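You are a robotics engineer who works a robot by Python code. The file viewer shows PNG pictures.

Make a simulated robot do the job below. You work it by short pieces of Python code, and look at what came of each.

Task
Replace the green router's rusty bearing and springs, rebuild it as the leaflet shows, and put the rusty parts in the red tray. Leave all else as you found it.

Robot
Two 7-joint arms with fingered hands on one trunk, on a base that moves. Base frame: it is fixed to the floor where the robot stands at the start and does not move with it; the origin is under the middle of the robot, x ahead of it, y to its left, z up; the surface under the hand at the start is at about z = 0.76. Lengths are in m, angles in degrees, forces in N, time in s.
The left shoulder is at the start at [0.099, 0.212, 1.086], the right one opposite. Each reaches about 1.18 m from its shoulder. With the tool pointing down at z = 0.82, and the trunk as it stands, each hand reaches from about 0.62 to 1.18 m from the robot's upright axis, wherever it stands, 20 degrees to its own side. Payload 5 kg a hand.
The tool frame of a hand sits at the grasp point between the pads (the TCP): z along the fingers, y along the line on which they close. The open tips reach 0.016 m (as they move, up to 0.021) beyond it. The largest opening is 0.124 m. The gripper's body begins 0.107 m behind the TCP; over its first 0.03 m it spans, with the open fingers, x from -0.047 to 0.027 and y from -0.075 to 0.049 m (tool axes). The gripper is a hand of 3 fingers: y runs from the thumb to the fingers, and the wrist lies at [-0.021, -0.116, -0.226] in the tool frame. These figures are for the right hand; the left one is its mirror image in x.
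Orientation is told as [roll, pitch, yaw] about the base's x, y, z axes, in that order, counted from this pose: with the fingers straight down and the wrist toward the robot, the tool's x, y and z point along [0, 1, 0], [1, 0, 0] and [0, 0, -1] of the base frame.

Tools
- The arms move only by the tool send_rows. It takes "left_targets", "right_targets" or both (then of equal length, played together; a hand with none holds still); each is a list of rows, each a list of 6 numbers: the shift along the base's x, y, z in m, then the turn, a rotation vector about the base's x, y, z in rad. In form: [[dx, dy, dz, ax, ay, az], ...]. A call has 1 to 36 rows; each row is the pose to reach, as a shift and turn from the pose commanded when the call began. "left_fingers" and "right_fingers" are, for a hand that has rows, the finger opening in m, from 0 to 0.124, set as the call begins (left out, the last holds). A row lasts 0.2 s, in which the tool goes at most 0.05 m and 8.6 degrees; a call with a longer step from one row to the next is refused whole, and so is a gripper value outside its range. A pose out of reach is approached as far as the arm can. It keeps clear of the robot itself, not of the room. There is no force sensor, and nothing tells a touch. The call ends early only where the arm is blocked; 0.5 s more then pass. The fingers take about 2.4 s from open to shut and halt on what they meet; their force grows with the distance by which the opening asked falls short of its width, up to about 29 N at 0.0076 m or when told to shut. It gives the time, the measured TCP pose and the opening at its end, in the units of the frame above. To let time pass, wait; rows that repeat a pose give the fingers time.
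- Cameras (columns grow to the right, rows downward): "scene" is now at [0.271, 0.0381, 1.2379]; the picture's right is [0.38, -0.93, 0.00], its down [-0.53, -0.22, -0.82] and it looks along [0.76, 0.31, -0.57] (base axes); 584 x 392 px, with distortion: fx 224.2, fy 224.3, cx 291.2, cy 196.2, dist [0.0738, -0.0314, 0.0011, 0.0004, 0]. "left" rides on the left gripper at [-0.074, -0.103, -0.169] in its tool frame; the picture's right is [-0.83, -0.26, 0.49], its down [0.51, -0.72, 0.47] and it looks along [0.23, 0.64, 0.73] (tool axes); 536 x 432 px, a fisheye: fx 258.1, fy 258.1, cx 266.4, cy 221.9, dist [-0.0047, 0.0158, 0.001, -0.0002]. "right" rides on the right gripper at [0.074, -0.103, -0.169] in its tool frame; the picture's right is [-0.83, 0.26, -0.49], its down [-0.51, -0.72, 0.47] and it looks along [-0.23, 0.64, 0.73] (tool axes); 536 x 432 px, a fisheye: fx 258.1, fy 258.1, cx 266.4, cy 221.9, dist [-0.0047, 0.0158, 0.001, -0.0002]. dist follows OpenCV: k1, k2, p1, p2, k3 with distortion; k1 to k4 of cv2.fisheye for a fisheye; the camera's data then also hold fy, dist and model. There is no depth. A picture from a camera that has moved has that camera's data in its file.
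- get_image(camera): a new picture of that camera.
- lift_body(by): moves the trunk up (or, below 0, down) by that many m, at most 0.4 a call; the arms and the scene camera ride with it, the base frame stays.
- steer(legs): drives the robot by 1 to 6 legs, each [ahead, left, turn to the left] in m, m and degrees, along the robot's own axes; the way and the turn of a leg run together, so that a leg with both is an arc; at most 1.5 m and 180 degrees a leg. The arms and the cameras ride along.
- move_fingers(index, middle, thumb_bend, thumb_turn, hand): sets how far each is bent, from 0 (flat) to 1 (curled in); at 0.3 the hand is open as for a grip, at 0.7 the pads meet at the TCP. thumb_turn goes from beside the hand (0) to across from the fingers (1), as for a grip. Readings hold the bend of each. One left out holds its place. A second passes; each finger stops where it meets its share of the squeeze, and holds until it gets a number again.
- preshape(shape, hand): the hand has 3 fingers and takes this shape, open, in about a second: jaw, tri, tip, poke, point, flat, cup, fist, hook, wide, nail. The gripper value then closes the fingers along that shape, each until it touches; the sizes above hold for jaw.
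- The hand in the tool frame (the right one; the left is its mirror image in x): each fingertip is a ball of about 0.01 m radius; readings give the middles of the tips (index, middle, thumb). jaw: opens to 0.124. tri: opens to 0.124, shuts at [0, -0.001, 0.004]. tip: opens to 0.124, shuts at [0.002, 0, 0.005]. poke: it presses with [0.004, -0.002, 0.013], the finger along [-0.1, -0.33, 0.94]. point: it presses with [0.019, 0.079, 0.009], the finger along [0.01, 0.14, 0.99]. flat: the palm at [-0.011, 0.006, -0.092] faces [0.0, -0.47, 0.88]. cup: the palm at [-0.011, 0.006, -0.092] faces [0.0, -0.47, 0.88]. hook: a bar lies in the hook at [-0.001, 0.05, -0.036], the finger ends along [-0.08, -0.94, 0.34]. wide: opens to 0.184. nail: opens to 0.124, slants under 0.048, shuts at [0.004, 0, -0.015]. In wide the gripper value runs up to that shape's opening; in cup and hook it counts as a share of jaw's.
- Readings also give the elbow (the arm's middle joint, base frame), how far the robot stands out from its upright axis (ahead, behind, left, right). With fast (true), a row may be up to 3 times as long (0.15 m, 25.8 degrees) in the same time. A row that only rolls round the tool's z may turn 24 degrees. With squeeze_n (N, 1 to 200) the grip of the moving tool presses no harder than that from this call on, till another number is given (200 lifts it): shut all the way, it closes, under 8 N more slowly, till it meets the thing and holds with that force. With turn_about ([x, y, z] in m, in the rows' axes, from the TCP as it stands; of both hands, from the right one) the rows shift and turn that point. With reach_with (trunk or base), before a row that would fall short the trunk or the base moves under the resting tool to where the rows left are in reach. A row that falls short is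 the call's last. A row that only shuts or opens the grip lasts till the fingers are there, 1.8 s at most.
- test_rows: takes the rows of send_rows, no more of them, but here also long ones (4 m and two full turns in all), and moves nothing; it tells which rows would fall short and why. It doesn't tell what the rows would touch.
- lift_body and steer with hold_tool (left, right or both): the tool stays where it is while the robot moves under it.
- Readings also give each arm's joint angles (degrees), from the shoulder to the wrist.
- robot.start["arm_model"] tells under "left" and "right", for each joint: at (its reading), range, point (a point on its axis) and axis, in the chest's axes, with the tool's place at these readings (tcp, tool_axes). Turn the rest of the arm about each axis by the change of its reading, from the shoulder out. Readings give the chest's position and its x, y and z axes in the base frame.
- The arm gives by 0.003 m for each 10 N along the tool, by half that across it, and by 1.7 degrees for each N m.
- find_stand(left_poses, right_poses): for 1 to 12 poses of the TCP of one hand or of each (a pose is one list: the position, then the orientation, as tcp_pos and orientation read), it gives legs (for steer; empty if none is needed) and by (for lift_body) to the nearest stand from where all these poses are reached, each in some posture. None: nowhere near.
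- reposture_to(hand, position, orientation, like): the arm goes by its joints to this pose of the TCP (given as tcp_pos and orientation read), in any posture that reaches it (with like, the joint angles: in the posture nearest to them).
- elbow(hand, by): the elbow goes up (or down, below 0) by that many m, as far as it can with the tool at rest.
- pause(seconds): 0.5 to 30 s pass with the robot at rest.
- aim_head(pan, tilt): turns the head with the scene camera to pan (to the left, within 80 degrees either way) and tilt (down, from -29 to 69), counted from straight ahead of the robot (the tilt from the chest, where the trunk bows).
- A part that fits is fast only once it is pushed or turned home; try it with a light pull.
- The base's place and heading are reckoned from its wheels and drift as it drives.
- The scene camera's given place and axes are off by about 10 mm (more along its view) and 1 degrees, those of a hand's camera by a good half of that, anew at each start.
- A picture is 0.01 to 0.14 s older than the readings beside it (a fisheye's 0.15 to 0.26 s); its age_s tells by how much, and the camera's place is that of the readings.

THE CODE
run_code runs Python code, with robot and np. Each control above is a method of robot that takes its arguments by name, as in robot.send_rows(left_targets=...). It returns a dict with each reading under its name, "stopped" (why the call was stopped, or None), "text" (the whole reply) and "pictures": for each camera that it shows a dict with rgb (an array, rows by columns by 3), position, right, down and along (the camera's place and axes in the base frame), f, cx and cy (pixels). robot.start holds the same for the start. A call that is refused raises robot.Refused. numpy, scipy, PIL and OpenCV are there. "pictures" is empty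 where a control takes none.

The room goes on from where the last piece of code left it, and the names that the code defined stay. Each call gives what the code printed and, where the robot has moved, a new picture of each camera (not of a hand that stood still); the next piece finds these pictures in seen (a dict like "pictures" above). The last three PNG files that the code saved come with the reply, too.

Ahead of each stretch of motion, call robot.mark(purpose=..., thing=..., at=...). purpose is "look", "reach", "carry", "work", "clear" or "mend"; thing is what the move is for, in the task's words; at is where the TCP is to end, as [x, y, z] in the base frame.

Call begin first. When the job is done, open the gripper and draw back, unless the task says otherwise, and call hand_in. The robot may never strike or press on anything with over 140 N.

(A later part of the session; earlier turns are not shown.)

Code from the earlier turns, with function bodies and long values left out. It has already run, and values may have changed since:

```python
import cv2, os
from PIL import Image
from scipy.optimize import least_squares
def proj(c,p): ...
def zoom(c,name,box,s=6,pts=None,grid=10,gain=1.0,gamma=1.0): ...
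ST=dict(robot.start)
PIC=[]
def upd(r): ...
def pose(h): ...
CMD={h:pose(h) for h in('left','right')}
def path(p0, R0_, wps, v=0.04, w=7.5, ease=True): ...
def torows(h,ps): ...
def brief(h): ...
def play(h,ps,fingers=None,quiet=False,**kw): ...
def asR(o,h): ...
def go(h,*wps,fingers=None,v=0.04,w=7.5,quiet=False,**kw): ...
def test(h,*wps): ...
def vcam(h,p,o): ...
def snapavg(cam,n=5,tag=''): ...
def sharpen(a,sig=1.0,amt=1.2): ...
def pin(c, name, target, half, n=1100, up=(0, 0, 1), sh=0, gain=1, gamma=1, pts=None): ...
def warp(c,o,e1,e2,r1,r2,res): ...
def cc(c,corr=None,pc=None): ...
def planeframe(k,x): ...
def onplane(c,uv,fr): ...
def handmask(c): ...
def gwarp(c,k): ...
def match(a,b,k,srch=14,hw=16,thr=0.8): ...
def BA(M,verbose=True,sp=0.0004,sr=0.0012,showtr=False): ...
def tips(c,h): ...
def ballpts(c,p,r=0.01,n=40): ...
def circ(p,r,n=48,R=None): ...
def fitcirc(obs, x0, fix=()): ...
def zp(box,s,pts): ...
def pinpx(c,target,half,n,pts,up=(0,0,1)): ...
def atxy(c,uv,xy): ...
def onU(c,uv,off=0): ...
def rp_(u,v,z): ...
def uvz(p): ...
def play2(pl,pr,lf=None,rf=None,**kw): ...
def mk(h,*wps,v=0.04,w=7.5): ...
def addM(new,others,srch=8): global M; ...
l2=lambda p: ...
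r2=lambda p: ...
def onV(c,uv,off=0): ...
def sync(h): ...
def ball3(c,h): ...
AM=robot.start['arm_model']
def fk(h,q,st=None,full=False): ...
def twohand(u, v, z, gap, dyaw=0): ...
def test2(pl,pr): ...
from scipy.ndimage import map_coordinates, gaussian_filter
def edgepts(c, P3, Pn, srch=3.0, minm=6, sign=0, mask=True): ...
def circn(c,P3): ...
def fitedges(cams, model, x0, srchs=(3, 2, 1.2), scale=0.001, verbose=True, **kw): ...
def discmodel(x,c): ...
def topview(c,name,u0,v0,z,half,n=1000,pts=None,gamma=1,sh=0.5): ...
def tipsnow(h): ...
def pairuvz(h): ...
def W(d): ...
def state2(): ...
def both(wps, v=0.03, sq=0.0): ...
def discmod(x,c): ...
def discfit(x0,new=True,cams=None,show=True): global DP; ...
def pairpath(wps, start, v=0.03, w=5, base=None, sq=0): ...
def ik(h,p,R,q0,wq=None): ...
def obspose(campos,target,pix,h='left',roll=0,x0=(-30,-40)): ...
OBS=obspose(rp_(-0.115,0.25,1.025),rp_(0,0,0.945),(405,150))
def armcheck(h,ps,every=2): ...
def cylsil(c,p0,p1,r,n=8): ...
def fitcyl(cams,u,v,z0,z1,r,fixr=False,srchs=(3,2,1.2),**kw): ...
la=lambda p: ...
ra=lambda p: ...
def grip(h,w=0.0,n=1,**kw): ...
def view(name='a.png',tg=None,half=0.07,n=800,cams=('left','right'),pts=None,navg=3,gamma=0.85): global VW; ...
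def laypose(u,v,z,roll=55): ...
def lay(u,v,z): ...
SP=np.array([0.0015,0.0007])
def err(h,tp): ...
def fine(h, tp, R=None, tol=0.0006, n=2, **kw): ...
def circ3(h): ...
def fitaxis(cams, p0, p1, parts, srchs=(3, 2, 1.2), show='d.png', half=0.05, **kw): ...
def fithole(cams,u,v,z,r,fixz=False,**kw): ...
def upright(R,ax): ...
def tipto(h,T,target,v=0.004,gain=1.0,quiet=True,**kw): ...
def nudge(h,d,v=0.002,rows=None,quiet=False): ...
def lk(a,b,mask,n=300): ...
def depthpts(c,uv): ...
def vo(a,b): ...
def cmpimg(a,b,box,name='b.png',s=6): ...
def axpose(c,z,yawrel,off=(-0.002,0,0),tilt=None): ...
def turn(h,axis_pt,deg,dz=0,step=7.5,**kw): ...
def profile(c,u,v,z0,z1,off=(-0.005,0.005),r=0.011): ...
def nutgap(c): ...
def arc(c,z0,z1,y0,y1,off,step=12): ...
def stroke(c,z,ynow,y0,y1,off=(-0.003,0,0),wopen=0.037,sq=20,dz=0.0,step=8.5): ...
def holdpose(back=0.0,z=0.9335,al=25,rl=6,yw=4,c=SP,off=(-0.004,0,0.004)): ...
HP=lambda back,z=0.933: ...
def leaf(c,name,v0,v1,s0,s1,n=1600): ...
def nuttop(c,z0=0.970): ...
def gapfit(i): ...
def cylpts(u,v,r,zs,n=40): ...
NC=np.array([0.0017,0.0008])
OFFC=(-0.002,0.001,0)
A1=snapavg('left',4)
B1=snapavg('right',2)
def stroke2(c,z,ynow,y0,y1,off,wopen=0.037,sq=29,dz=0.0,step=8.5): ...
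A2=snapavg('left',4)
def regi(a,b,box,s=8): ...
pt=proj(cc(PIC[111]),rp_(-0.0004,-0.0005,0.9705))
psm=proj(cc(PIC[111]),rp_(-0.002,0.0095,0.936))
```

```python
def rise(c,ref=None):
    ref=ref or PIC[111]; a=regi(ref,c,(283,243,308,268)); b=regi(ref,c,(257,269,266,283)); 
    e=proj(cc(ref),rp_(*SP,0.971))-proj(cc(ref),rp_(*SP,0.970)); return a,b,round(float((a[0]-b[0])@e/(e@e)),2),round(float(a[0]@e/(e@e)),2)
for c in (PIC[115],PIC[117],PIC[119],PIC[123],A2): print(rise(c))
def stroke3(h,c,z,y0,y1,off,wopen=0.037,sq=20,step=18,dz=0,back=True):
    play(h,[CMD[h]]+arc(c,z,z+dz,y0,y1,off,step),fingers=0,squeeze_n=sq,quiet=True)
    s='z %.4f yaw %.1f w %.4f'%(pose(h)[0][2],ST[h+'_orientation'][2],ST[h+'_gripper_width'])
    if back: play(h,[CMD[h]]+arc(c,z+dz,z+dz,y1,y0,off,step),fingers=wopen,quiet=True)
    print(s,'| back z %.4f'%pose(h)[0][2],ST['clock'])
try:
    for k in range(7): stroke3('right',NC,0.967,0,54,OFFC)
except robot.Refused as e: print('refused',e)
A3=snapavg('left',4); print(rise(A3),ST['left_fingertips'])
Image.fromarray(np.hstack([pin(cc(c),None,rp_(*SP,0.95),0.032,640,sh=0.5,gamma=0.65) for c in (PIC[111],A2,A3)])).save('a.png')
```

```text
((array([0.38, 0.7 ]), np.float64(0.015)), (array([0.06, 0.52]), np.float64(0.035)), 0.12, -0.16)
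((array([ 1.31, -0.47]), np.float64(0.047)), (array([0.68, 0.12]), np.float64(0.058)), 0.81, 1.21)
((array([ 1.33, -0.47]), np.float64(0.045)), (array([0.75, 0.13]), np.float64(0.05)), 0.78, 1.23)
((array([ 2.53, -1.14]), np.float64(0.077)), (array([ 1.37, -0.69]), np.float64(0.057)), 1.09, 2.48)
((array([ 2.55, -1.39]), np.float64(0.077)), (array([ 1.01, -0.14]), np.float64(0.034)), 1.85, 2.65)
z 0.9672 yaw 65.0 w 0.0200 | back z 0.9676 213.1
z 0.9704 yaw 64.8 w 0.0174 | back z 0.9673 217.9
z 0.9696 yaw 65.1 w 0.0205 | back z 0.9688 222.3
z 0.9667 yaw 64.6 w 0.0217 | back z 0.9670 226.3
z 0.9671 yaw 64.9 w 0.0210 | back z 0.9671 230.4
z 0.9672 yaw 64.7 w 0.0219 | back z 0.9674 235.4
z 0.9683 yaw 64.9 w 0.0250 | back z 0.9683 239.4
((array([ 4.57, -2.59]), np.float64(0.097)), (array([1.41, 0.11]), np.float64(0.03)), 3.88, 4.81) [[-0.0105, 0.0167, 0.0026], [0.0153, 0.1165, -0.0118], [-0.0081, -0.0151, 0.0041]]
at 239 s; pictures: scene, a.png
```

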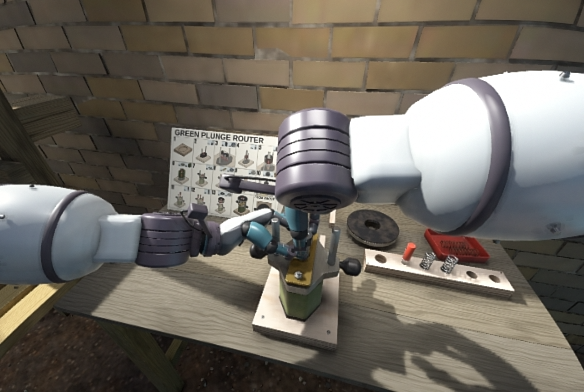

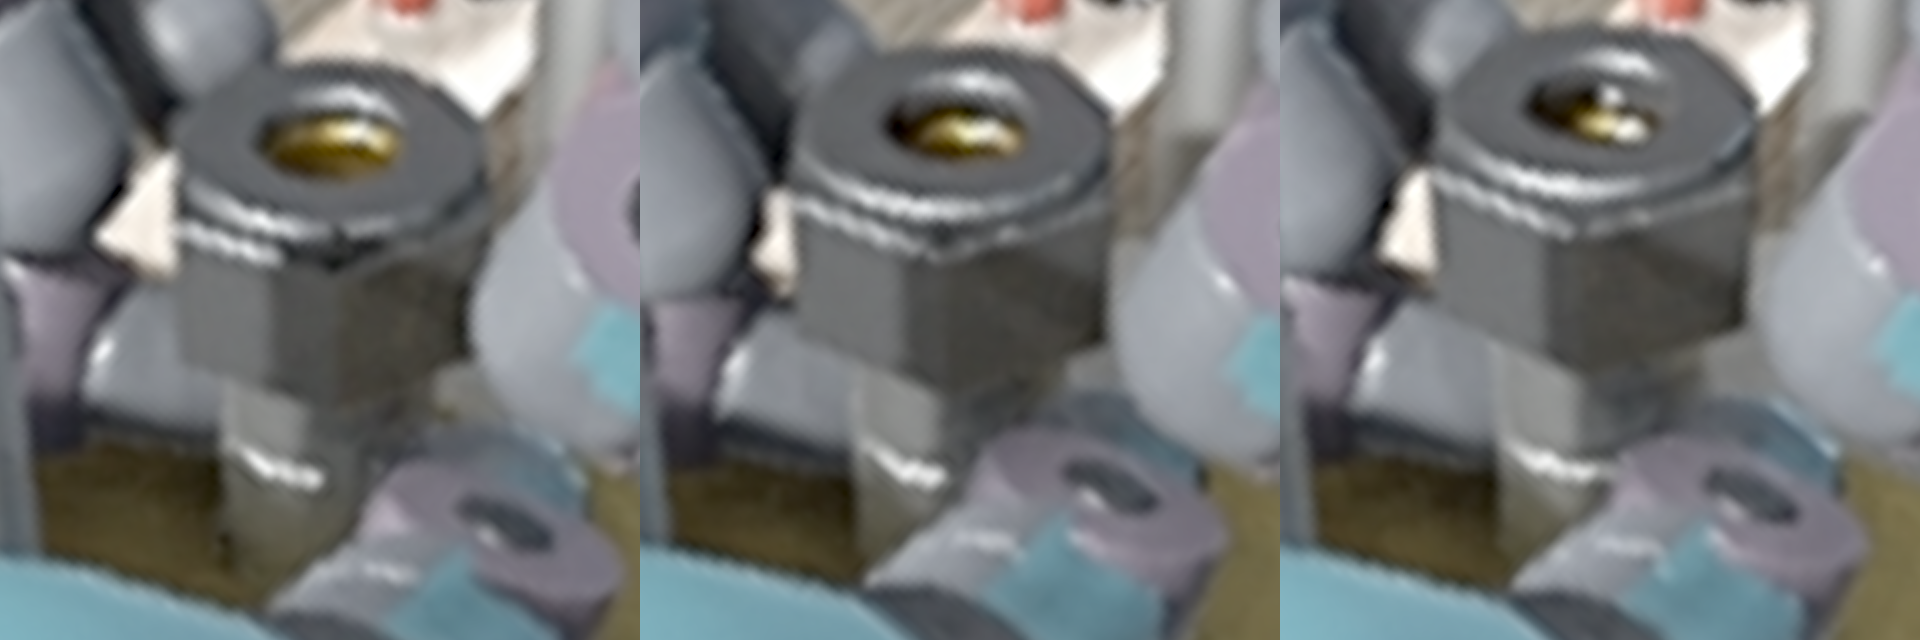

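```python
z=0.969
for k in range(6): stroke3('right',NC,z,0,54,OFFC,dz=0.0003); z+=0.0003
A4=snapavg('left',4); print(rise(A4,A3))
play('right',[CMD['right']]+arc(NC,z,z+0.005,0,54,OFFC,18),fingers=0,squeeze_n=20)
A5=snapavg('left',4); B5=snapavg('right',2)
Image.fromarray(np.hstack([pin(cc(c),None,rp_(*SP,0.955),0.032,640,sh=0.5,gamma=0.65) for c in (A3,A4,A5)])).save('a.png')
```

```text
Traceback (most recent call last):
  File "code96", line 2, in <module>
    for k in range(6): stroke3('right',NC,z,0,54,OFFC,dz=0.0003); z+=0.0003
                       ~~~~~~~^^^^^^^^^^^^^^^^^^^^^^^^^^^^^^^^^^
  File "code95", line 6, in stroke3
    play(h,[CMD[h]]+arc(c,z,z+dz,y0,y1,off,step),fingers=0,squeeze_n=sq,quiet=True)
    ~~~~^^^^^^^^^^^^^^^^^^^^^^^^^^^^^^^^^^^^^^^^^^^^^^^^^^^^^^^^^^^^^^^^^^^^^^^^^^^
  File "code4", line 51, in play
    r=upd(robot.send_rows(**a,**kw))
          ~~~~~~~~~~~~~~~^^^^^^^^^^
Refused: row 2 steps farther than a row can; nothing moved
at 239 s; pictures: scene
```

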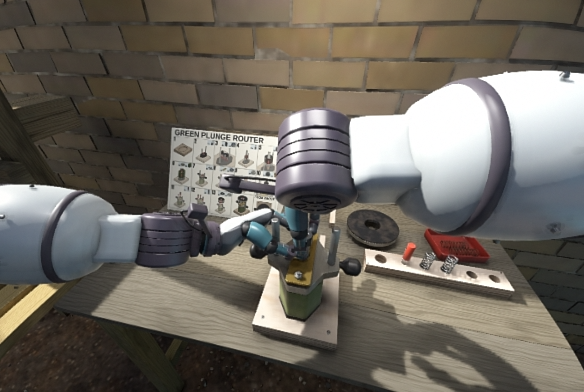

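```python
z=CMD['right'][0][2]
for k in range(6): stroke3('right',NC,z,0,54,OFFC,dz=0.0007); z+=0.0007
A4=snapavg('left',4); print(rise(A4,A3))
play('right',[CMD['right']]+arc(NC,z,z+0.0045,0,54,OFFC,14),fingers=0,squeeze_n=20)
A5=snapavg('left',4); B5=snapavg('right',2)
Image.fromarray(np.hstack([pin(cc(c),None,rp_(*SP,0.955),0.032,640,sh=0.5,gamma=0.65) for c in (A3,A4,A5)])).save('a.png')
```

```text
z 0.9679 yaw 64.8 w 0.0242 | back z 0.9694 243.4
z 0.9690 yaw 64.4 w 0.0228 | back z 0.9701 247.5
z 0.9683 yaw 65.1 w 0.0246 | back z 0.9706 251.9
z 0.9722 yaw 65.0 w 0.0191 | back z 0.9711 256.5
z 0.9706 yaw 65.0 w 0.0214 | back z 0.9701 260.9
z 0.9727 yaw 65.1 w 0.0205 | back z 0.9730 265.0
((array([ 0.3 , -0.79]), np.float64(0.042)), (array([-0.1 ,  0.17]), np.float64(0.012)), 0.86, 0.69)
right [0.5564, 0.1429, 0.9771] [0.1, -0.1, 65.1] w 0.0221 q [129.0, 29.3, -88.1, 122.9, 77.0, -59.2, 34.1] elb [0.5213, -0.4133, 1.1866] t 266.9
at 267 s; pictures: scene, right, a.png
```

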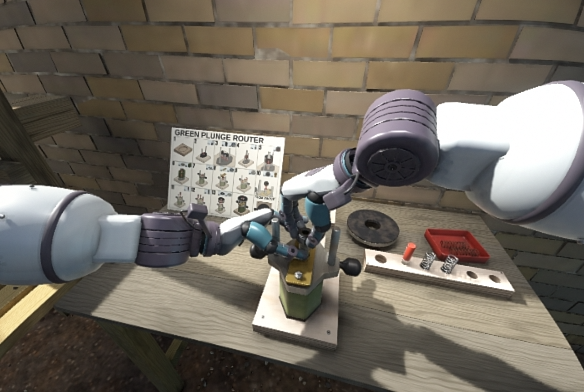

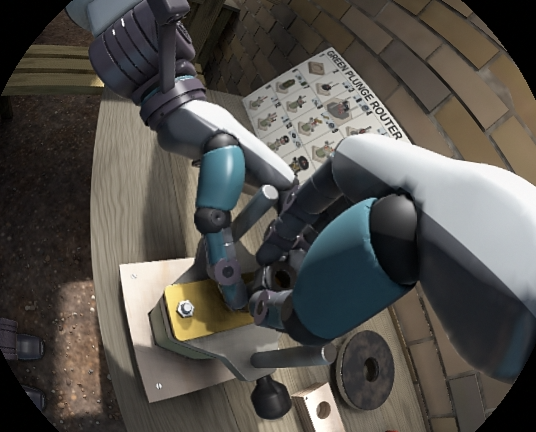

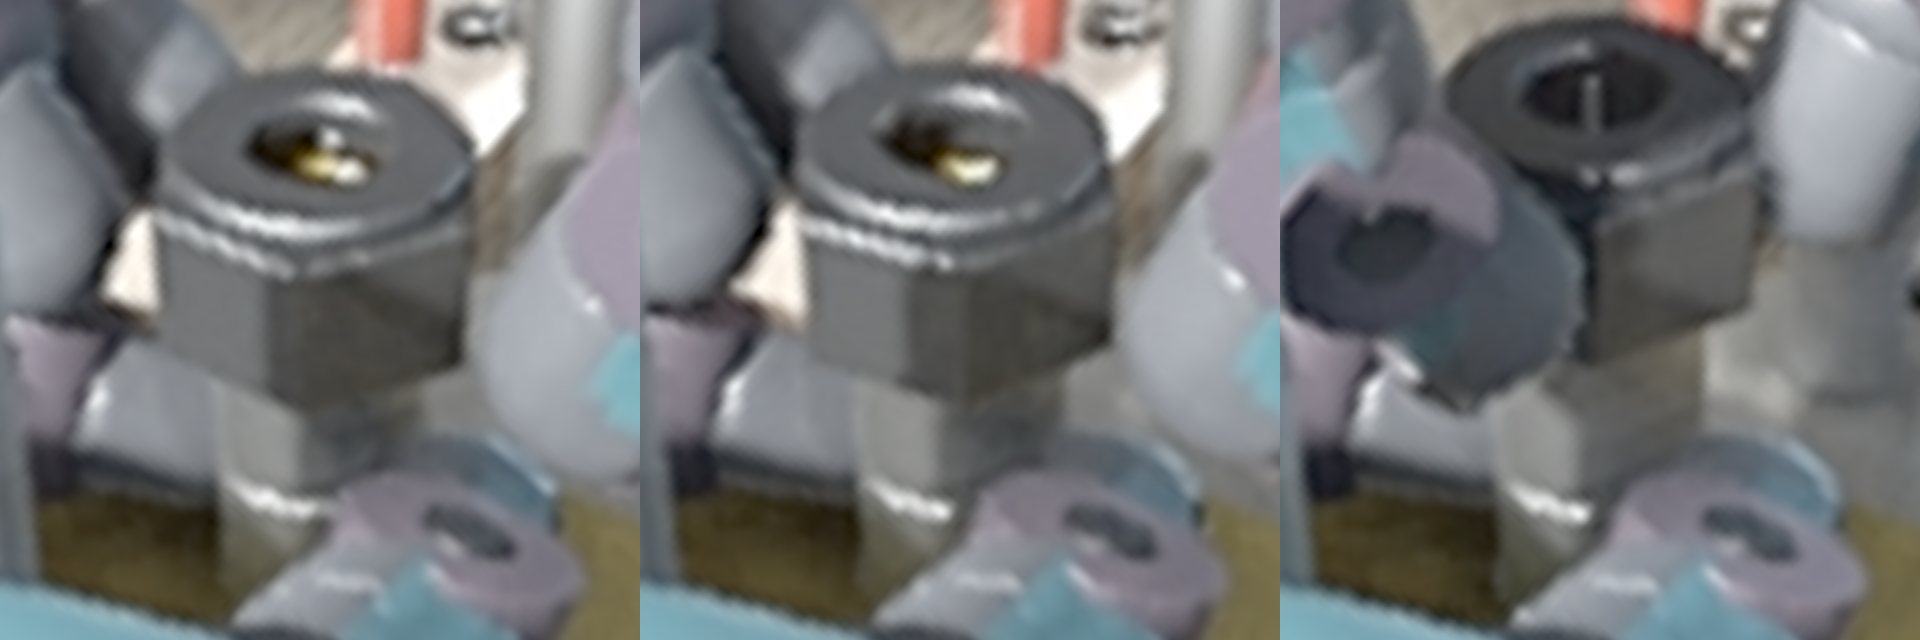

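```python
CNP=np.array([0.02,-0.22]); CNY=30
robot.mark(purpose='carry',thing='collet nut',at=[float(x) for x in rp_(*CNP,0.781)])
ZFREE=z
go('right',axpose(NC,0.995,54,OFFC),v=0.008,quiet=True)
A6=snapavg('left',3); B6=snapavg('right',2); print(ST['right_gripper_width'],pose('right')[0])
Image.fromarray(np.hstack([pin(cc(c),None,rp_(*SP,0.965),0.045,700,sh=0.5,gamma=0.65) for c in (A6,B6)])).save('a.png')
```

```text
0.0221 [0.5568 0.1428 0.9961]
at 268 s; pictures: scene, right, a.png
```

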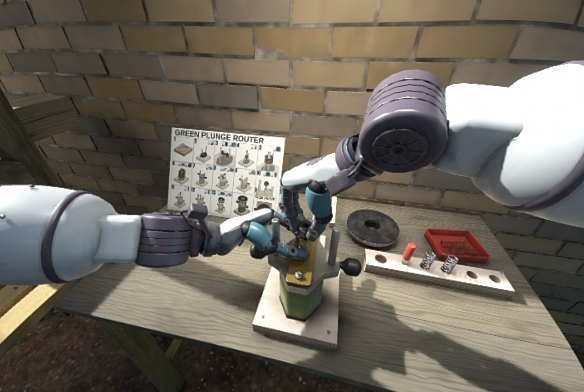

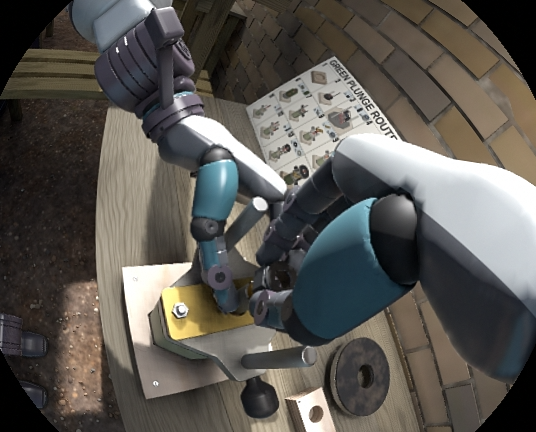

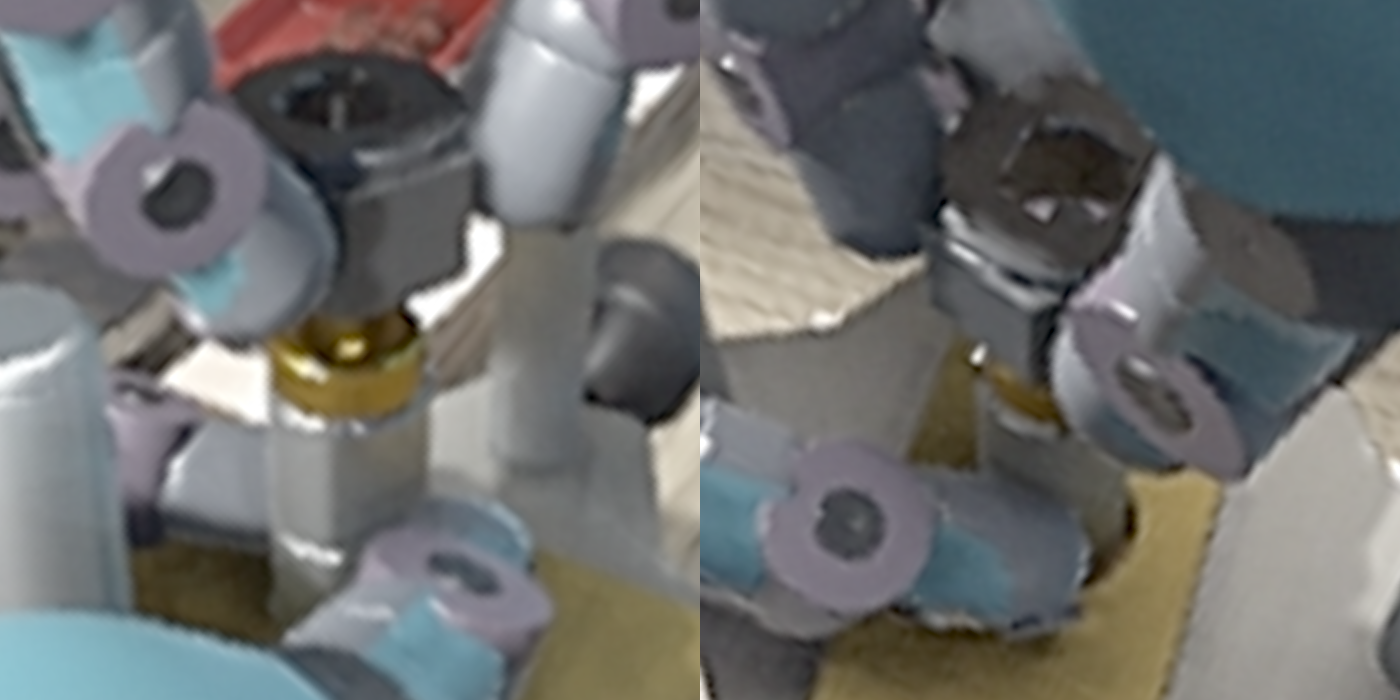

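```python
print(OBS, PIC[104]['st']['left_joint angles'],ST['left_joint angles'])
wr=[axpose(NC,1.04,54,OFFC),axpose((0.005,-0.1),1.04,46,OFFC),axpose((0.018,-0.2),0.95,34,OFFC),axpose(CNP,0.84,CNY,OFFC),axpose(CNP,0.795,CNY,OFFC)]
test('right',*wr)
wl=[HP(0.028,0.926),HP(0.05),HP(0.13),(OBS[0],asR(OBS[1],'left'))]
test('left',*wl)
for w_ in wl: print(uvz(w_[0]).round(3))
```

```text
(array([0.5896, 0.33  , 0.9433]), array([[ 0.5391,  0.6997,  0.4688],
       [ 0.8423, -0.4478, -0.3001],
       [ 0.    ,  0.5567, -0.8307]])) [137.0, 103.1, -101.9, 136.9, 83.1, -19.9, 4.4] [122.1, 85.2, -111.2, 139.6, 19.6, -13.6, 133.9]
every row is in reach
right fingertips at the last pose, as now bent (base frame): [[0.623, -0.052, 0.791], [0.641, -0.068, 0.792], [0.6, -0.084, 0.793]]
every row is in reach
left fingertips at the last pose, as now bent (base frame): [[0.598, 0.314, 0.95], [0.674, 0.295, 1.018], [0.577, 0.33, 0.931]]
[0.005 0.033 0.934]
[0.007 0.052 0.951]
[0.014 0.124 0.984]
[0.067 0.18  0.943]
at 268 s; pictures: scene
```

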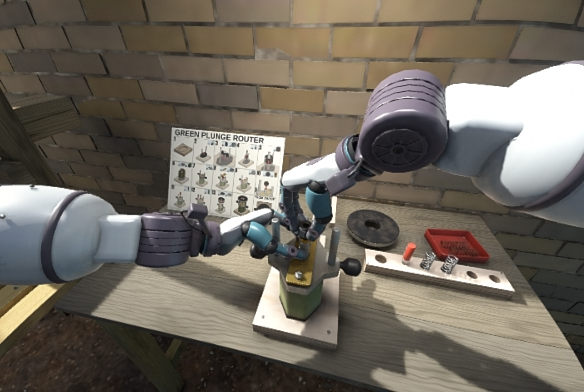

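```python
OB2=(rp_(0.075,0.13,0.918),HP(0)[1])
HOLDCMD=CMD['left']
robot.mark(purpose='clear',thing='spindle',at=[float(x) for x in OB2[0]])
upd(robot.move_fingers(index=0.58,thumb_bend=0.58,hand='left')); print(ST['left_fingertips'])
robot.mark(purpose='carry',thing='collet nut',at=[float(x) for x in rp_(*CNP,0.78)])
pl=mk('left',HP(0.028,0.926),HP(0.05),HP(0.13),(rp_(0.05,0.15,0.96),HP(0)[1]),OB2,v=0.014)
pr=mk('right',*wr,v=0.022)
print(len(pl),len(pr))
if test2(pl,pr): play2(pl,pr)
VW=view('a.png',tg=rp_(*CNP,0.78),half=0.05,n=600,cams=('right','scene'))
A7=snapavg('left',4); pin(cc(A7),'b.png',rp_(*SP,0.93),0.09,1200,sh=0.6,gamma=0.8)
```

```text
[[-0.009, 0.0289, 0.0048], [0.0153, 0.1165, -0.0118], [-0.0058, -0.0325, 0.0035]]
18 21
21 every row is in reach
left fingertips at the last pose, as now bent (base frame): [[0.638, 0.278, 0.922], [0.72, 0.313, 0.902], [0.576, 0.274, 0.922]]
right fingertips at the last pose, as now bent (base frame): [[0.623, -0.052, 0.791], [0.641, -0.068, 0.792], [0.6, -0.084, 0.793]]
left [0.607, 0.2838, 0.9171] [-64.9, 3.7, 6.3] w 0.0465 q [136.5, 92.6, -122.0, 124.9, 132.9, -12.5, 19.3] elb [0.1011, 0.6912, 1.1238] t 273.8  
right [0.6143, -0.07, 0.7968] [0.2, 0.1, 41.2] w 0.0221 q [114.8, 53.6, -96.8, 127.7, 52.5, -53.1, 44.1] elb [0.3981, -0.5755, 1.0905] t 273.8
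at 274 s; pictures: scene, right, left, a.png, b.png
```

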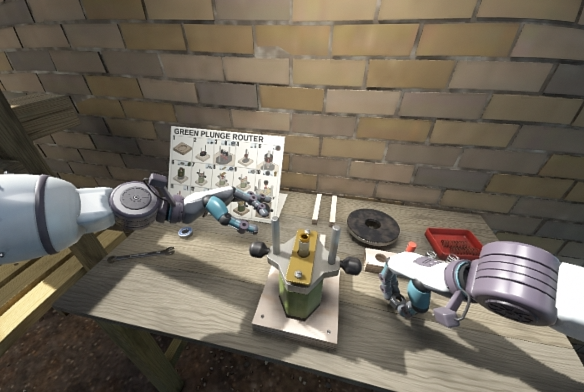

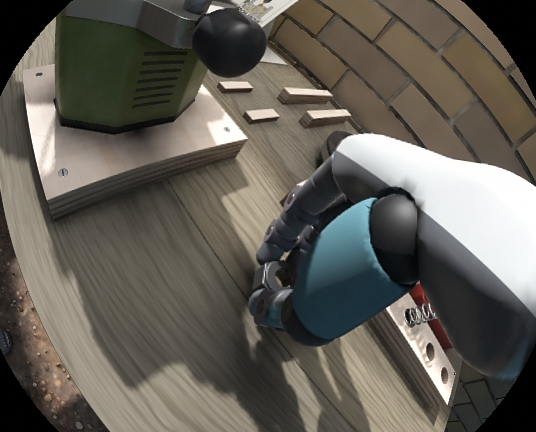

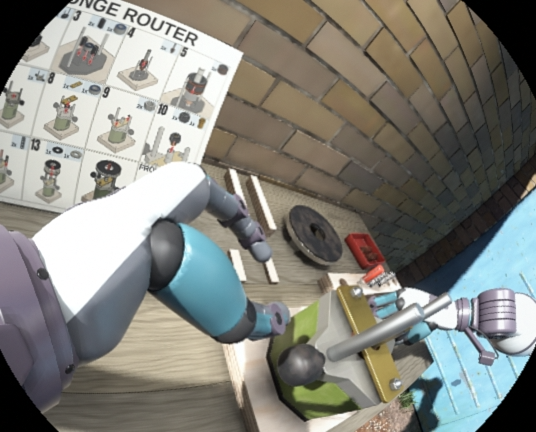

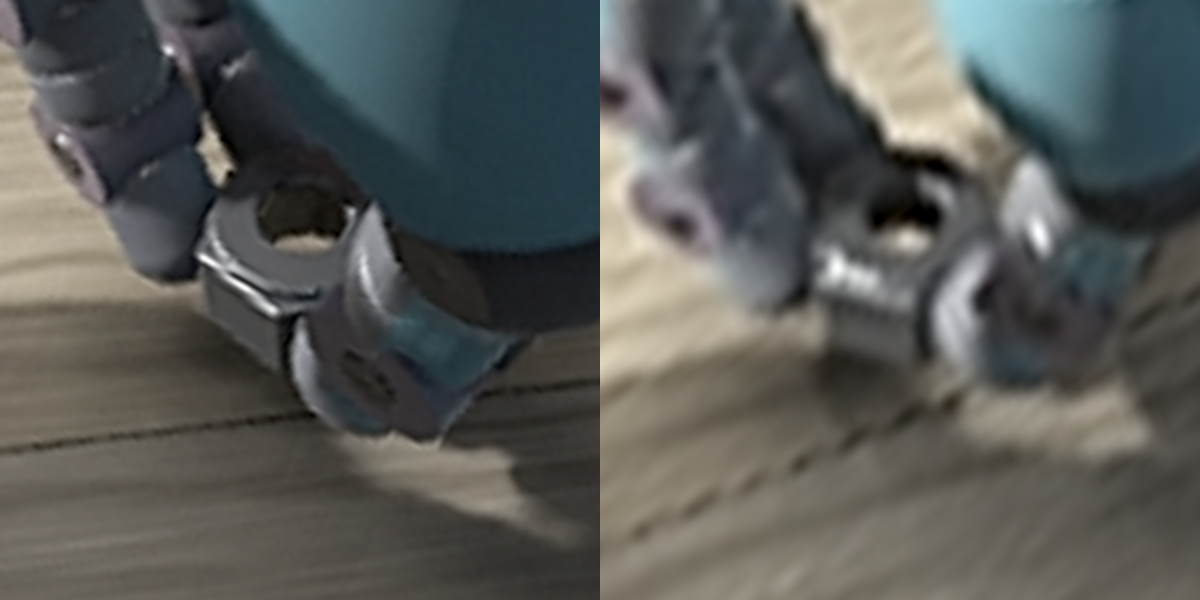

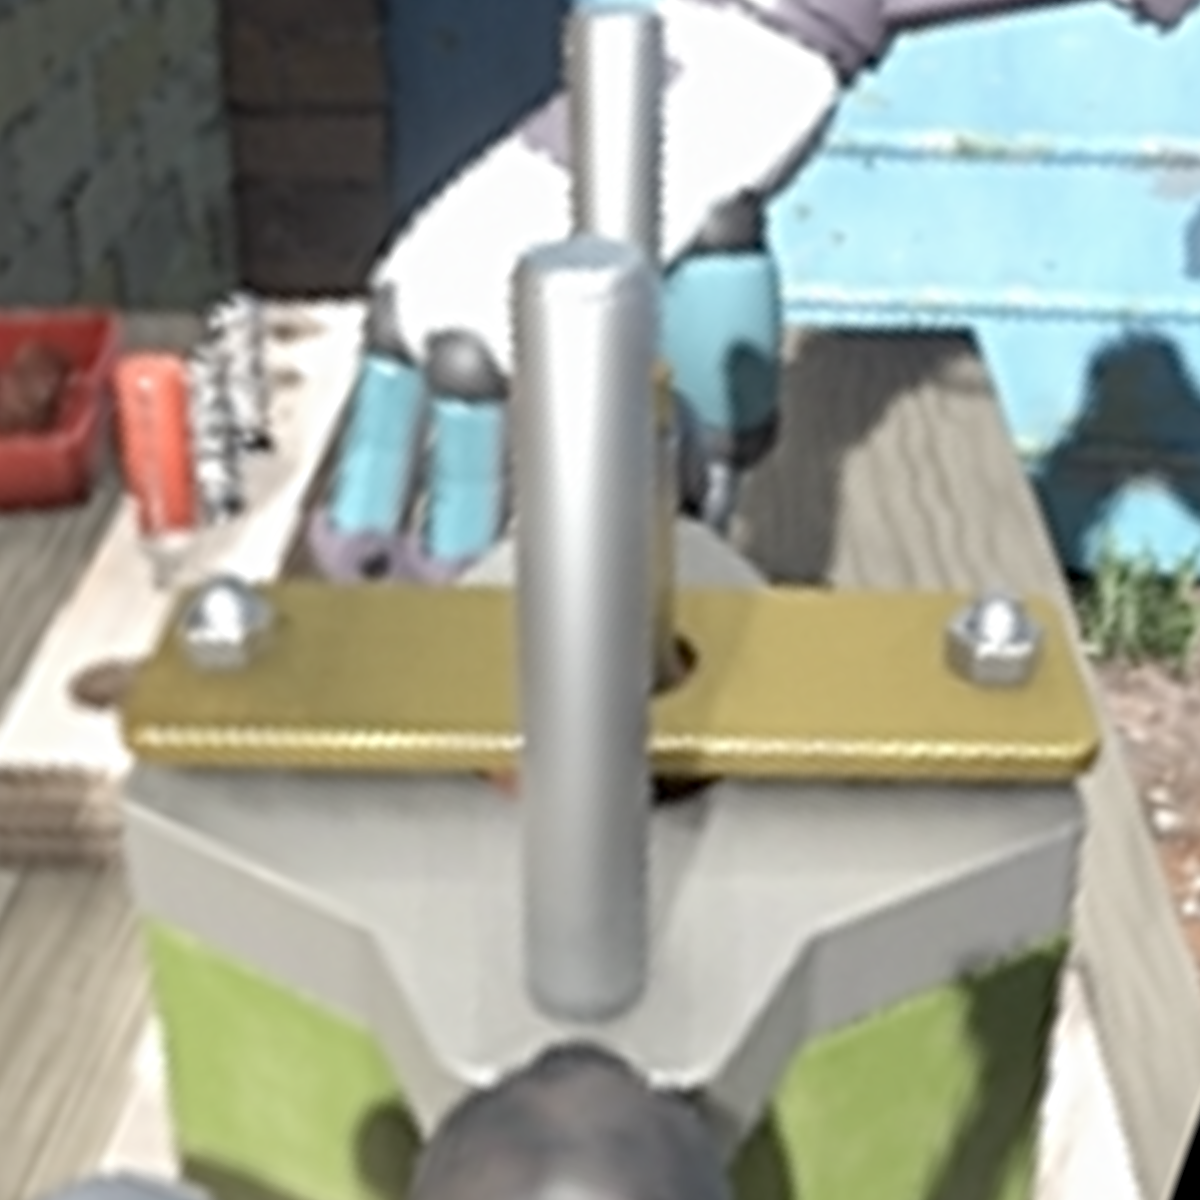

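```python
go('right',axpose(CNP,0.7795,CNY,OFFC),v=0.006)
B7=snapavg('right',2)
robot.mark(purpose='clear',thing='collet nut',at=[float(x) for x in rp_(*CNP,0.7795)])
grip('right',0.042)
CNPOSE=CMD['right']; B8=snapavg('right',3); S8=snapavg('scene',3)
Image.fromarray(np.hstack([pin(cc(c),None,rp_(*CNP,0.775),0.04,600,sh=0.5,gamma=0.7) for c in (B7,B8,S8)])).save('a.png')
AM=robot.start['arm_model']['right'] if not isinstance(AM,dict) else AM
print(robot.start['arm_model']['right'])
```

```text
right [0.6162, -0.0698, 0.7798] [0.2, 0.1, 41.2] w 0.0221 q [113.1, 53.4, -97.1, 127.1, 50.6, -52.4, 44.3] elb [0.3969, -0.5779, 1.078] t 274.9  
right [0.615, -0.0699, 0.7811] [0.2, 0.0, 41.2] w 0.041 q [113.2, 53.4, -97.1, 127.1, 50.6, -52.4, 44.3] elb [0.3969, -0.5779, 1.078] t 276.3  
[[0.0082, 0.0314, 0.0051], [-0.0157, 0.0309, 0.0048], [0.0002, -0.0315, 0.0031]] give [-0.1  1.3  1.6]
{'at': [110.09, 33.75, -46.3, 121.2, 54.98, -115.17, 62.39], 'range': [[-66.0, 170.0], [-23.0, 147.0], [-147.0, 147.0], [2.0, 144.0], [-164.0, 164.0], [-115.0, 115.0], [-172.0, 172.0]], 'point': [[0.02, -0.128, 0.0], [0.02, -0.2117, 0.0], [0.1321, -0.2915, 0.041], [0.3986, -0.4559, 0.1649], [0.3849, -0.3485, 0.2625], [0.2994, -0.1076, 0.4202], [0.352, -0.1077, 0.4042]], 'axis': [[0.0, -1.0, 0.0], [0.3436, 0.0, -0.9391], [0.7809, -0.5555, 0.2857], [-0.6088, -0.5744, 0.5471], [-0.2849, 0.802, 0.5251], [0.257, -0.4638, 0.8479], [0.957, -0.0003, -0.2902]], 'slides': [False, False, False, False, False, False, False], 'tcp': [0.5259, -0.0864, 0.3063], 'tool_axes': [[0.0004, 1.0, 0.0002], [0.8077, -0.0005, 0.5896], [0.5896, -0.0001, -0.8077]]}
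at 276 s; pictures: scene, right, a.png
```

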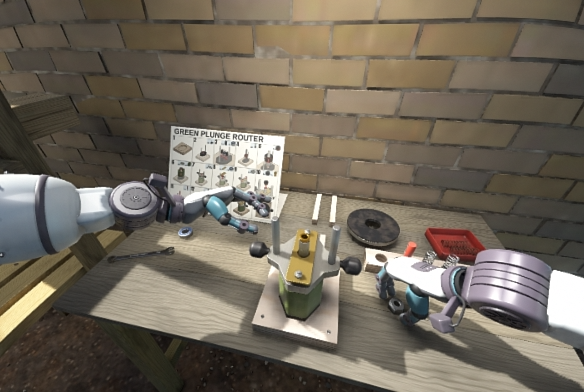

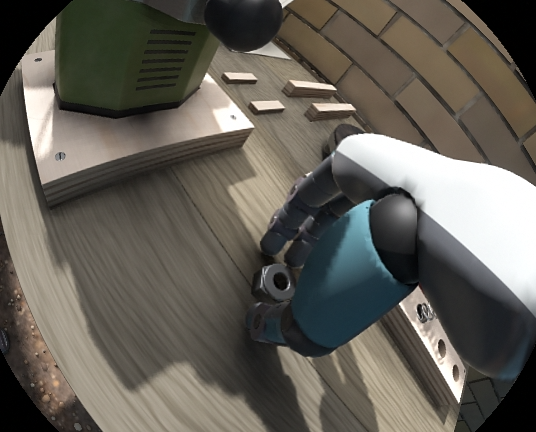

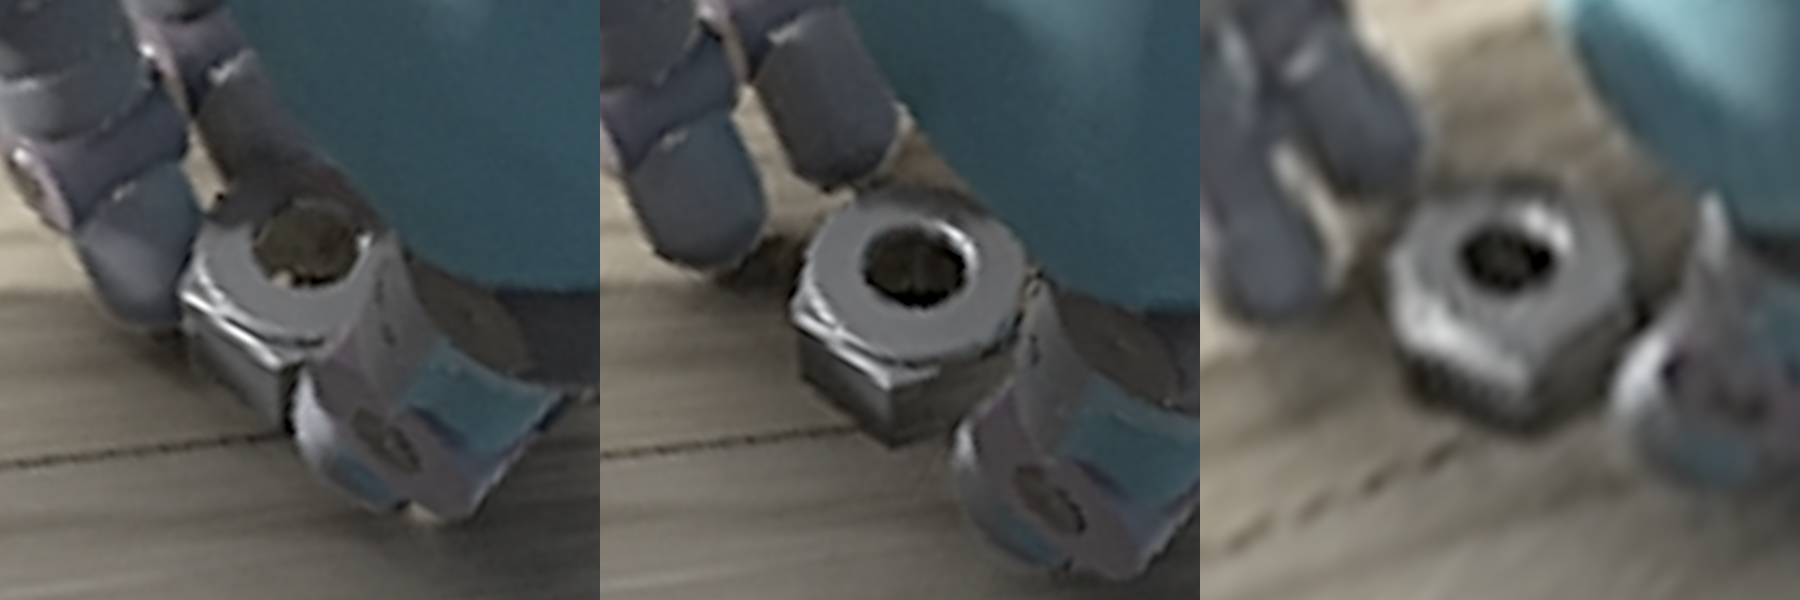

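```python
NN=np.array([-0.0565,0.001]); NF=np.array([0.059,0.001])
for name,c_ in (('near',NN),('far',NF)):
    for rng in (range(30,241,30),range(0,-151,-30)):
        q=[144,20,-101,127,65,-73,92]
        for y in rng:
            p,R=axpose(c_,0.93,y,(0,0,0)); q,e=ik('right',p,R,q); print(name,y,q.round(0),round(e,1))
def hexpts(c_,z0,z1,af,ang,n=6):
    r=af/np.sqrt(3); cs=[np.array([c_[0]+r*np.cos(np.radians(ang+60*k)),c_[1]+r*np.sin(np.radians(ang+60*k))]) for k in range(7)]
    return np.array([rp_(*(cs[k]+(cs[k+1]-cs[k])*t),z) for z in (z0,z1) for k in range(6) for t in np.linspace(0,1,n,endpoint=False)])
ims=[]
for c_ in (NN,NF):
    ims.append(np.hstack([topview(cc(c),None,c_[0],c_[1],0.926,0.02,480,pts=cylpts(*c_,0.0075,[0.926],24),gamma=1.0) for c in (A7,PIC[87],B6,PIC[123])]))
Image.fromarray(np.vstack(ims)).save('a.png')
```

```text
near 30 [ 141.   25. -104.  135.   59.  -64.   81.] 0.0
near 60 [ 139.   30. -104.  130.   74.  -46.   39.] 0.0
near 90 [129.  30. -93. 122. 100. -51. -12.] 0.0
near 120 [122.  25. -86. 112. 116. -67. -48.] 0.0
near 150 [120.  18. -84. 104. 123. -85. -74.] 0.0
near 180 [ 120.   11.  -85.  100.  125. -101.  -96.] 0.0
near 210 [ 121.    5.  -86.   99.  120. -115. -119.] 0.0
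near 240 [ 132.    2.  -96.  103.  116. -115. -147.] 0.0
near 0 [ 143.   16. -103.  134.   63.  -84.  112.] 0.0
near -30 [ 143.    8. -102.  128.   75.  -98.  139.] 0.0
near -60 [ 143.    2. -102.  119.   91. -106.  163.] 0.0
near -90 [ 169.  -12. -123.  110.  126.  -81.  172.] 0.0
near -120 [ 170.  -18. -135.   98.  152.  -82.  172.] 38.3
near -150 [ 170.  -17. -143.   96.  164.  -81.  172.] 106.2
far 30 [ 139.   23. -105.  119.   65.  -57.   67.] 0.0
far 60 [133.  27. -99. 113.  84. -47.  20.] 0.0
far 90 [124.  25. -88. 104. 106. -58. -26.] 0.0
far 120 [119.  19. -83.  94. 118. -76. -59.] 0.0
far 150 [119.  12. -82.  84. 122. -94. -85.] 0.0
far 180 [ 120.    5.  -84.   79.  121. -110. -109.] 0.0
far 210 [ 129.    1.  -95.   79.  120. -115. -138.] 0.0
far 240 [ 135.   -2. -102.   85.  112. -115. -165.] 0.0
far 0 [ 141.   17. -105.  119.   62.  -76.   99.] 0.0
far -30 [ 141.    9. -104.  114.   71.  -93.  124.] 0.0
far -60 [ 140.    3. -104.  105.   84. -105.  148.] 0.0
far -90 [ 139.   -1. -103.   94.   99. -112.  171.] 0.0
far -120 [ 165.  -19. -137.   85.  146.  -87.  172.] 0.0
far -150 [ 164.  -20. -147.   78.  164.  -89.  172.] 72.3
at 276 s; pictures: a.png
```

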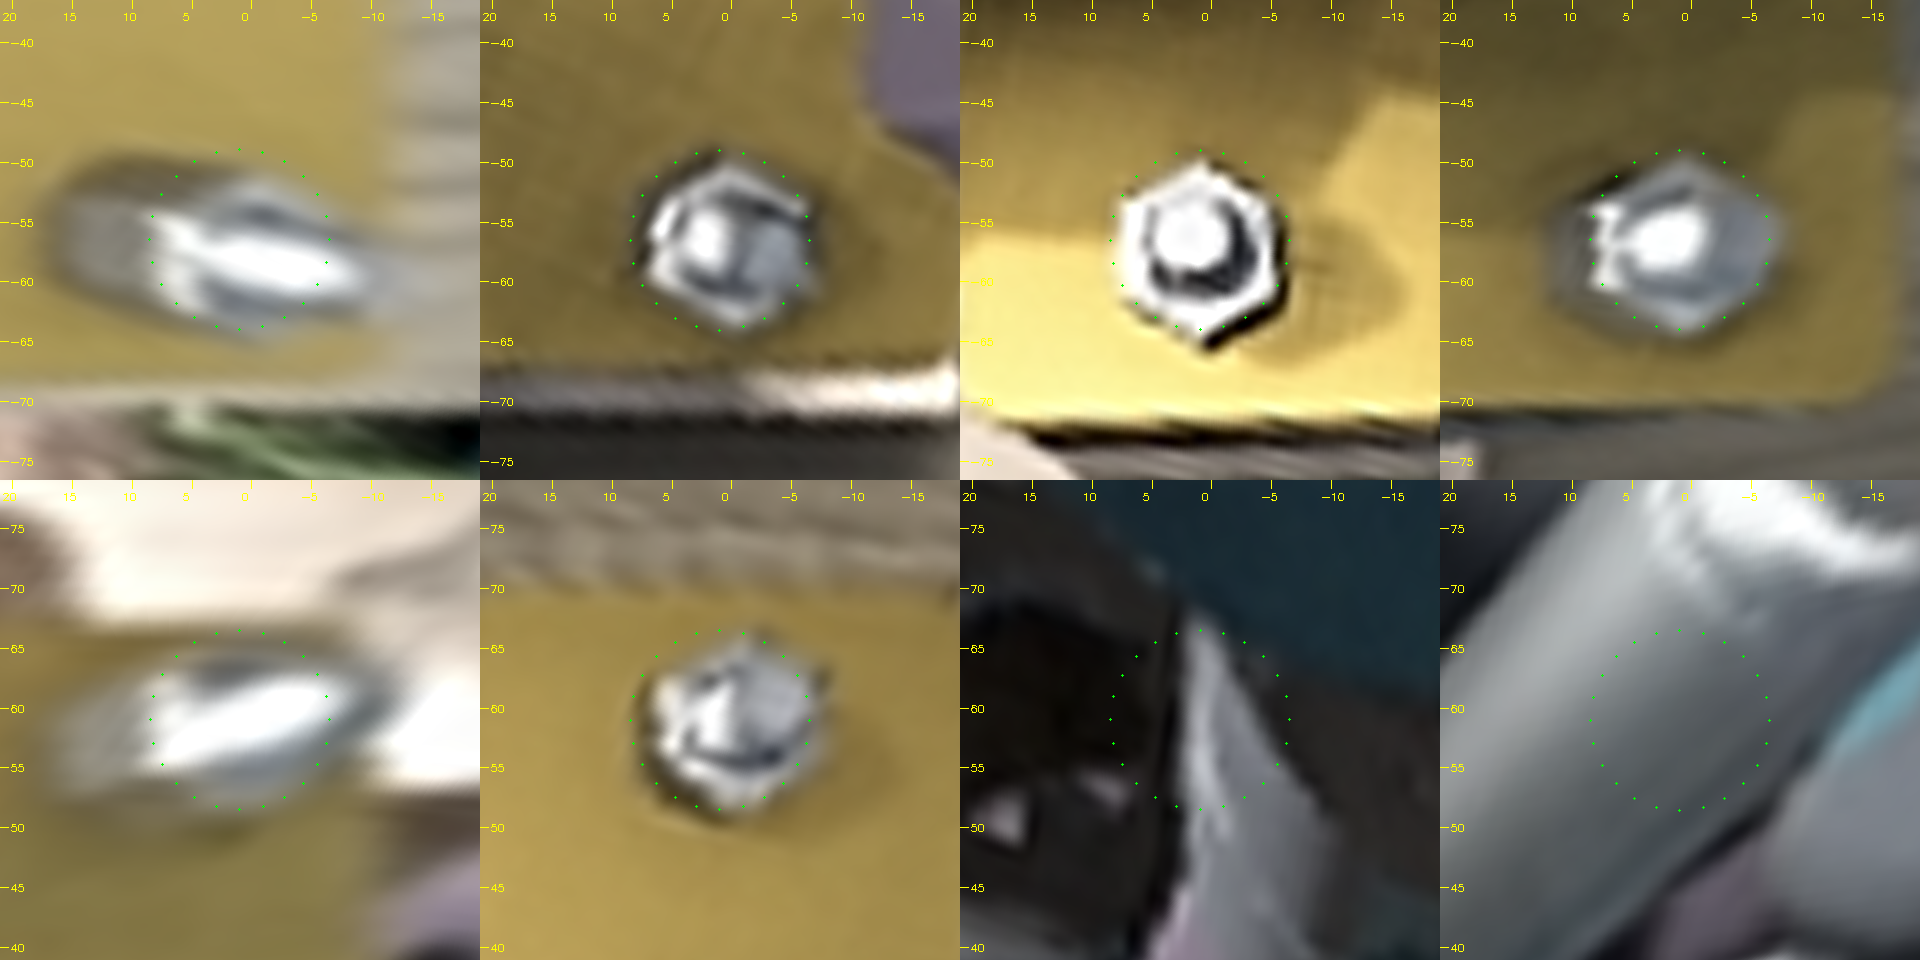

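```python
NN=np.array([-0.057,0.001]); NF=np.array([0.0587,0.0007])
robot.mark(purpose='clear',thing='collet nut',at=[float(x) for x in rp_(*CNP,0.86)])
go('right',axpose(CNP,0.83,CNY,OFFC),axpose((0.005,-0.215),0.88,CNY,OFFC),v=0.03,quiet=True)
robot.mark(purpose='reach',thing='near nut',at=[float(x) for x in rp_(*NN,0.915)])
upd(robot.preshape(shape='nail',hand='right')); print(ST['right_fingertips'],ST['right_gripper_width'])
OFN=(0.003,0,0)
go('right',axpose((-0.07,-0.16),0.99,30,OFN),axpose((-0.075,-0.06),1.02,30,OFN),axpose(NN,1.0,30,OFN),fingers=0.023,v=0.035)
print(ST['right_fingertips'],ST['right_bend'])
test('right',*[axpose(NN,0.915,y,OFN) for y in range(30,211,15)])
test('right',*[axpose(NF,0.915,y,OFN) for y in list(range(30,-31,-15))+list(range(-15,151,15))])
A8=snapavg('left',4); B9=snapavg('right',3); S9=snapavg('scene',3)
def sideview(c,h,name,y0=-0.11,y1=0.11,z0=-0.16,z1=0.03,x=0.0,s=5000):
    p,R=pose(h); yy,zz=np.meshgrid(np.arange(y1,y0,-1/s),np.arange(z0,z1,1/s))
    X=p+x*R[:,0]+yy[...,None]*R[:,1]+zz[...,None]*R[:,2]; uv=proj(cc(c),X.reshape(-1,3)).reshape(*yy.shape,2).astype(np.float32)
    im=np.clip(cv2.remap(sharpen(c['rgb'],1.0,0.6),uv[...,0],uv[...,1],cv2.INTER_CUBIC),0,255).astype(np.uint8)
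    for k in range(-20,21):
        t=int((y1-k*0.01)*s)
        if 0<=t<im.shape[1]: cv2.line(im,(t,0),(t,8),(255,255,0)); cv2.putText(im,str(k*10),(t-10,20),0,0.4,(255,255,0))
        t=int((k*0.01-z0)*s)
        if 0<=t<im.shape[0]: cv2.line(im,(0,t),(8,t),(255,255,0)); cv2.putText(im,str(k*10),(10,t+4),0,0.4,(255,255,0))
    Image.fromarray(im).save(name)
sideview(A8,'right','a.png',x=0.003)
```

```text
[[0.003, 0.0706, 0.0027], [-0.0132, -0.0042, -0.0528], [0.0007, -0.0717, 0.0025]] 0.1149
right [0.5037, 0.1291, 1.0019] [0.2, 0.1, 40.8] w 0.0233 q [134.2, 26.7, -86.7, 133.3, 68.0, -75.4, 71.0] elb [0.5271, -0.3927, 1.2244] t 281.6  
[[0.0049, 0.0214, -0.0148], [-0.0129, -0.0042, -0.0574], [0.0038, -0.023, -0.0167]] [0.72, 0.93, 0.5, 1.0]
every row is in reach
right fingertips at the last pose, as now bent (base frame): [[0.487, 0.117, 0.931], [0.494, 0.147, 0.973], [0.519, 0.147, 0.933]]
every row is in reach
right fingertips at the last pose, as now bent (base frame): [[0.595, 0.158, 0.931], [0.624, 0.167, 0.973], [0.637, 0.145, 0.933]]
at 282 s; pictures: scene, right, a.png
```

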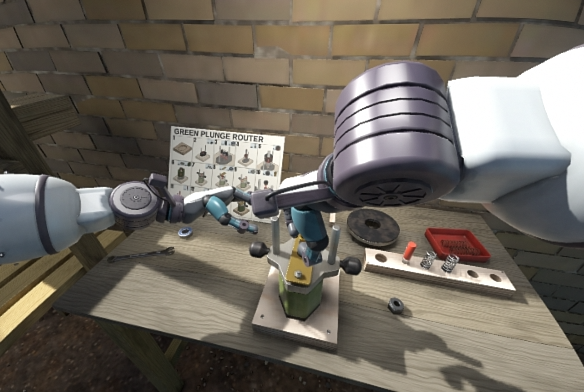

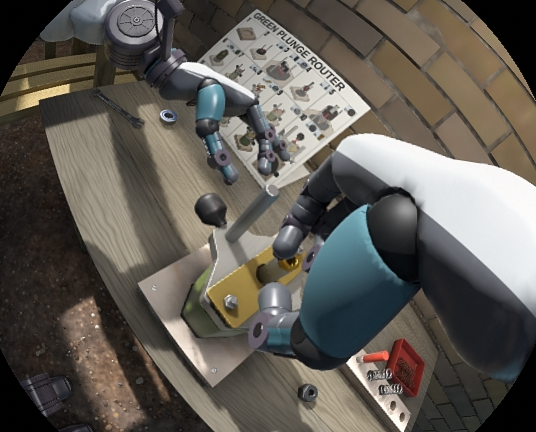

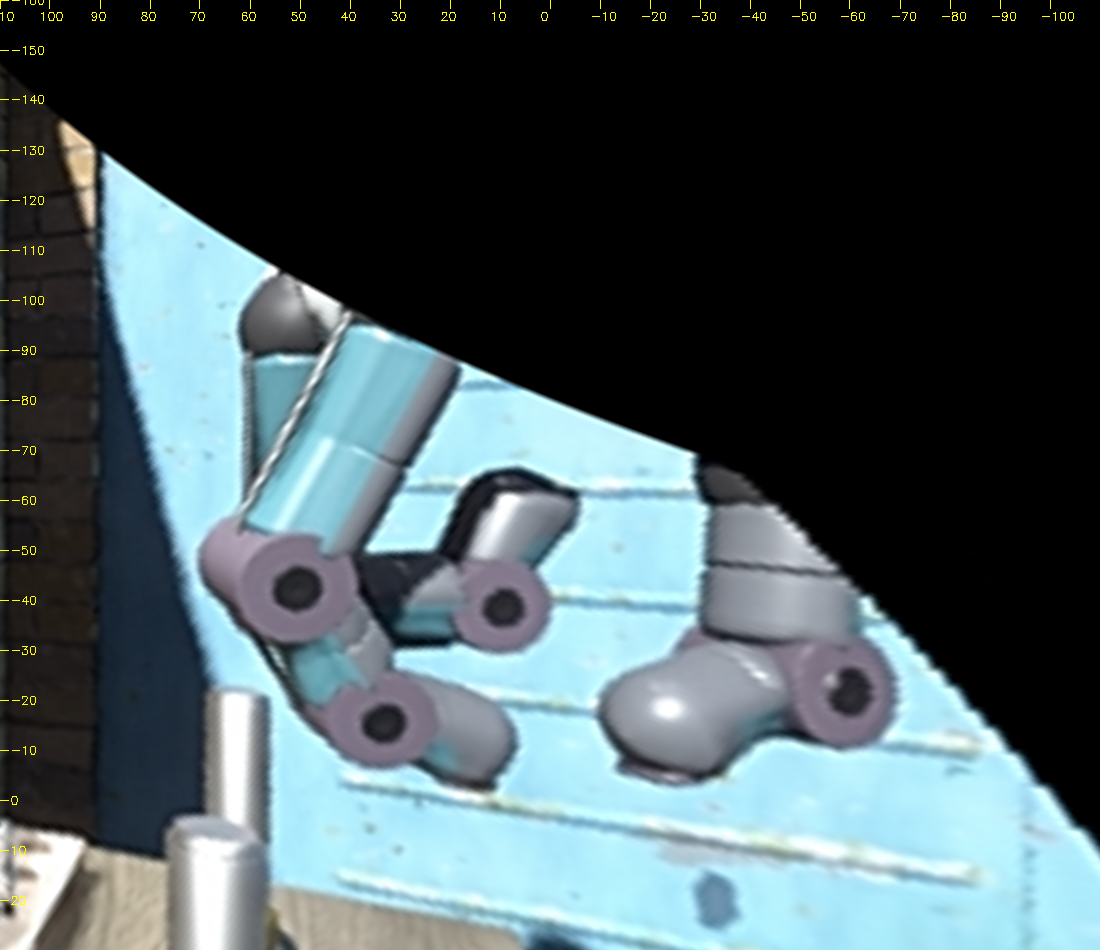

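```python
OFN=(0.0044,-0.0006,0)
go('right',axpose(NN,0.94,30,OFN),axpose(NN,0.924,30,OFN),v=0.018)
def look(tg,half=0.03,n=620,cams=('left','right','scene'),name='a.png',pts=None,gamma=0.8,navg=4):
    global VW
    VW={k:snapavg(k,navg) for k in cams}
    Image.fromarray(np.hstack([pin(cc(c),None,tg,half,n,sh=0.6,gamma=gamma,pts=pts) for c in VW.values()])).save(name); return VW
look(rp_(*NN,0.928),0.035,pts=hexpts(NN,0.9195,0.926,0.013,0,3))
print([(uvz(t)*1000).round(1) for t in tipsnow('right')])
```

```text
right [0.5017, 0.1299, 0.9254] [-0.3, -0.7, 40.9] w 0.0239 q [127.7, 26.4, -92.5, 135.2, 56.1, -74.2, 73.8] elb [0.5332, -0.3921, 1.1715] t 283.3  
[array([-40.8,  14.7, 940.1]), array([-55.8, -15. , 983.4]), array([-77.1,  -9.1, 941.1])]
at 283 s; pictures: scene, right, a.png
```

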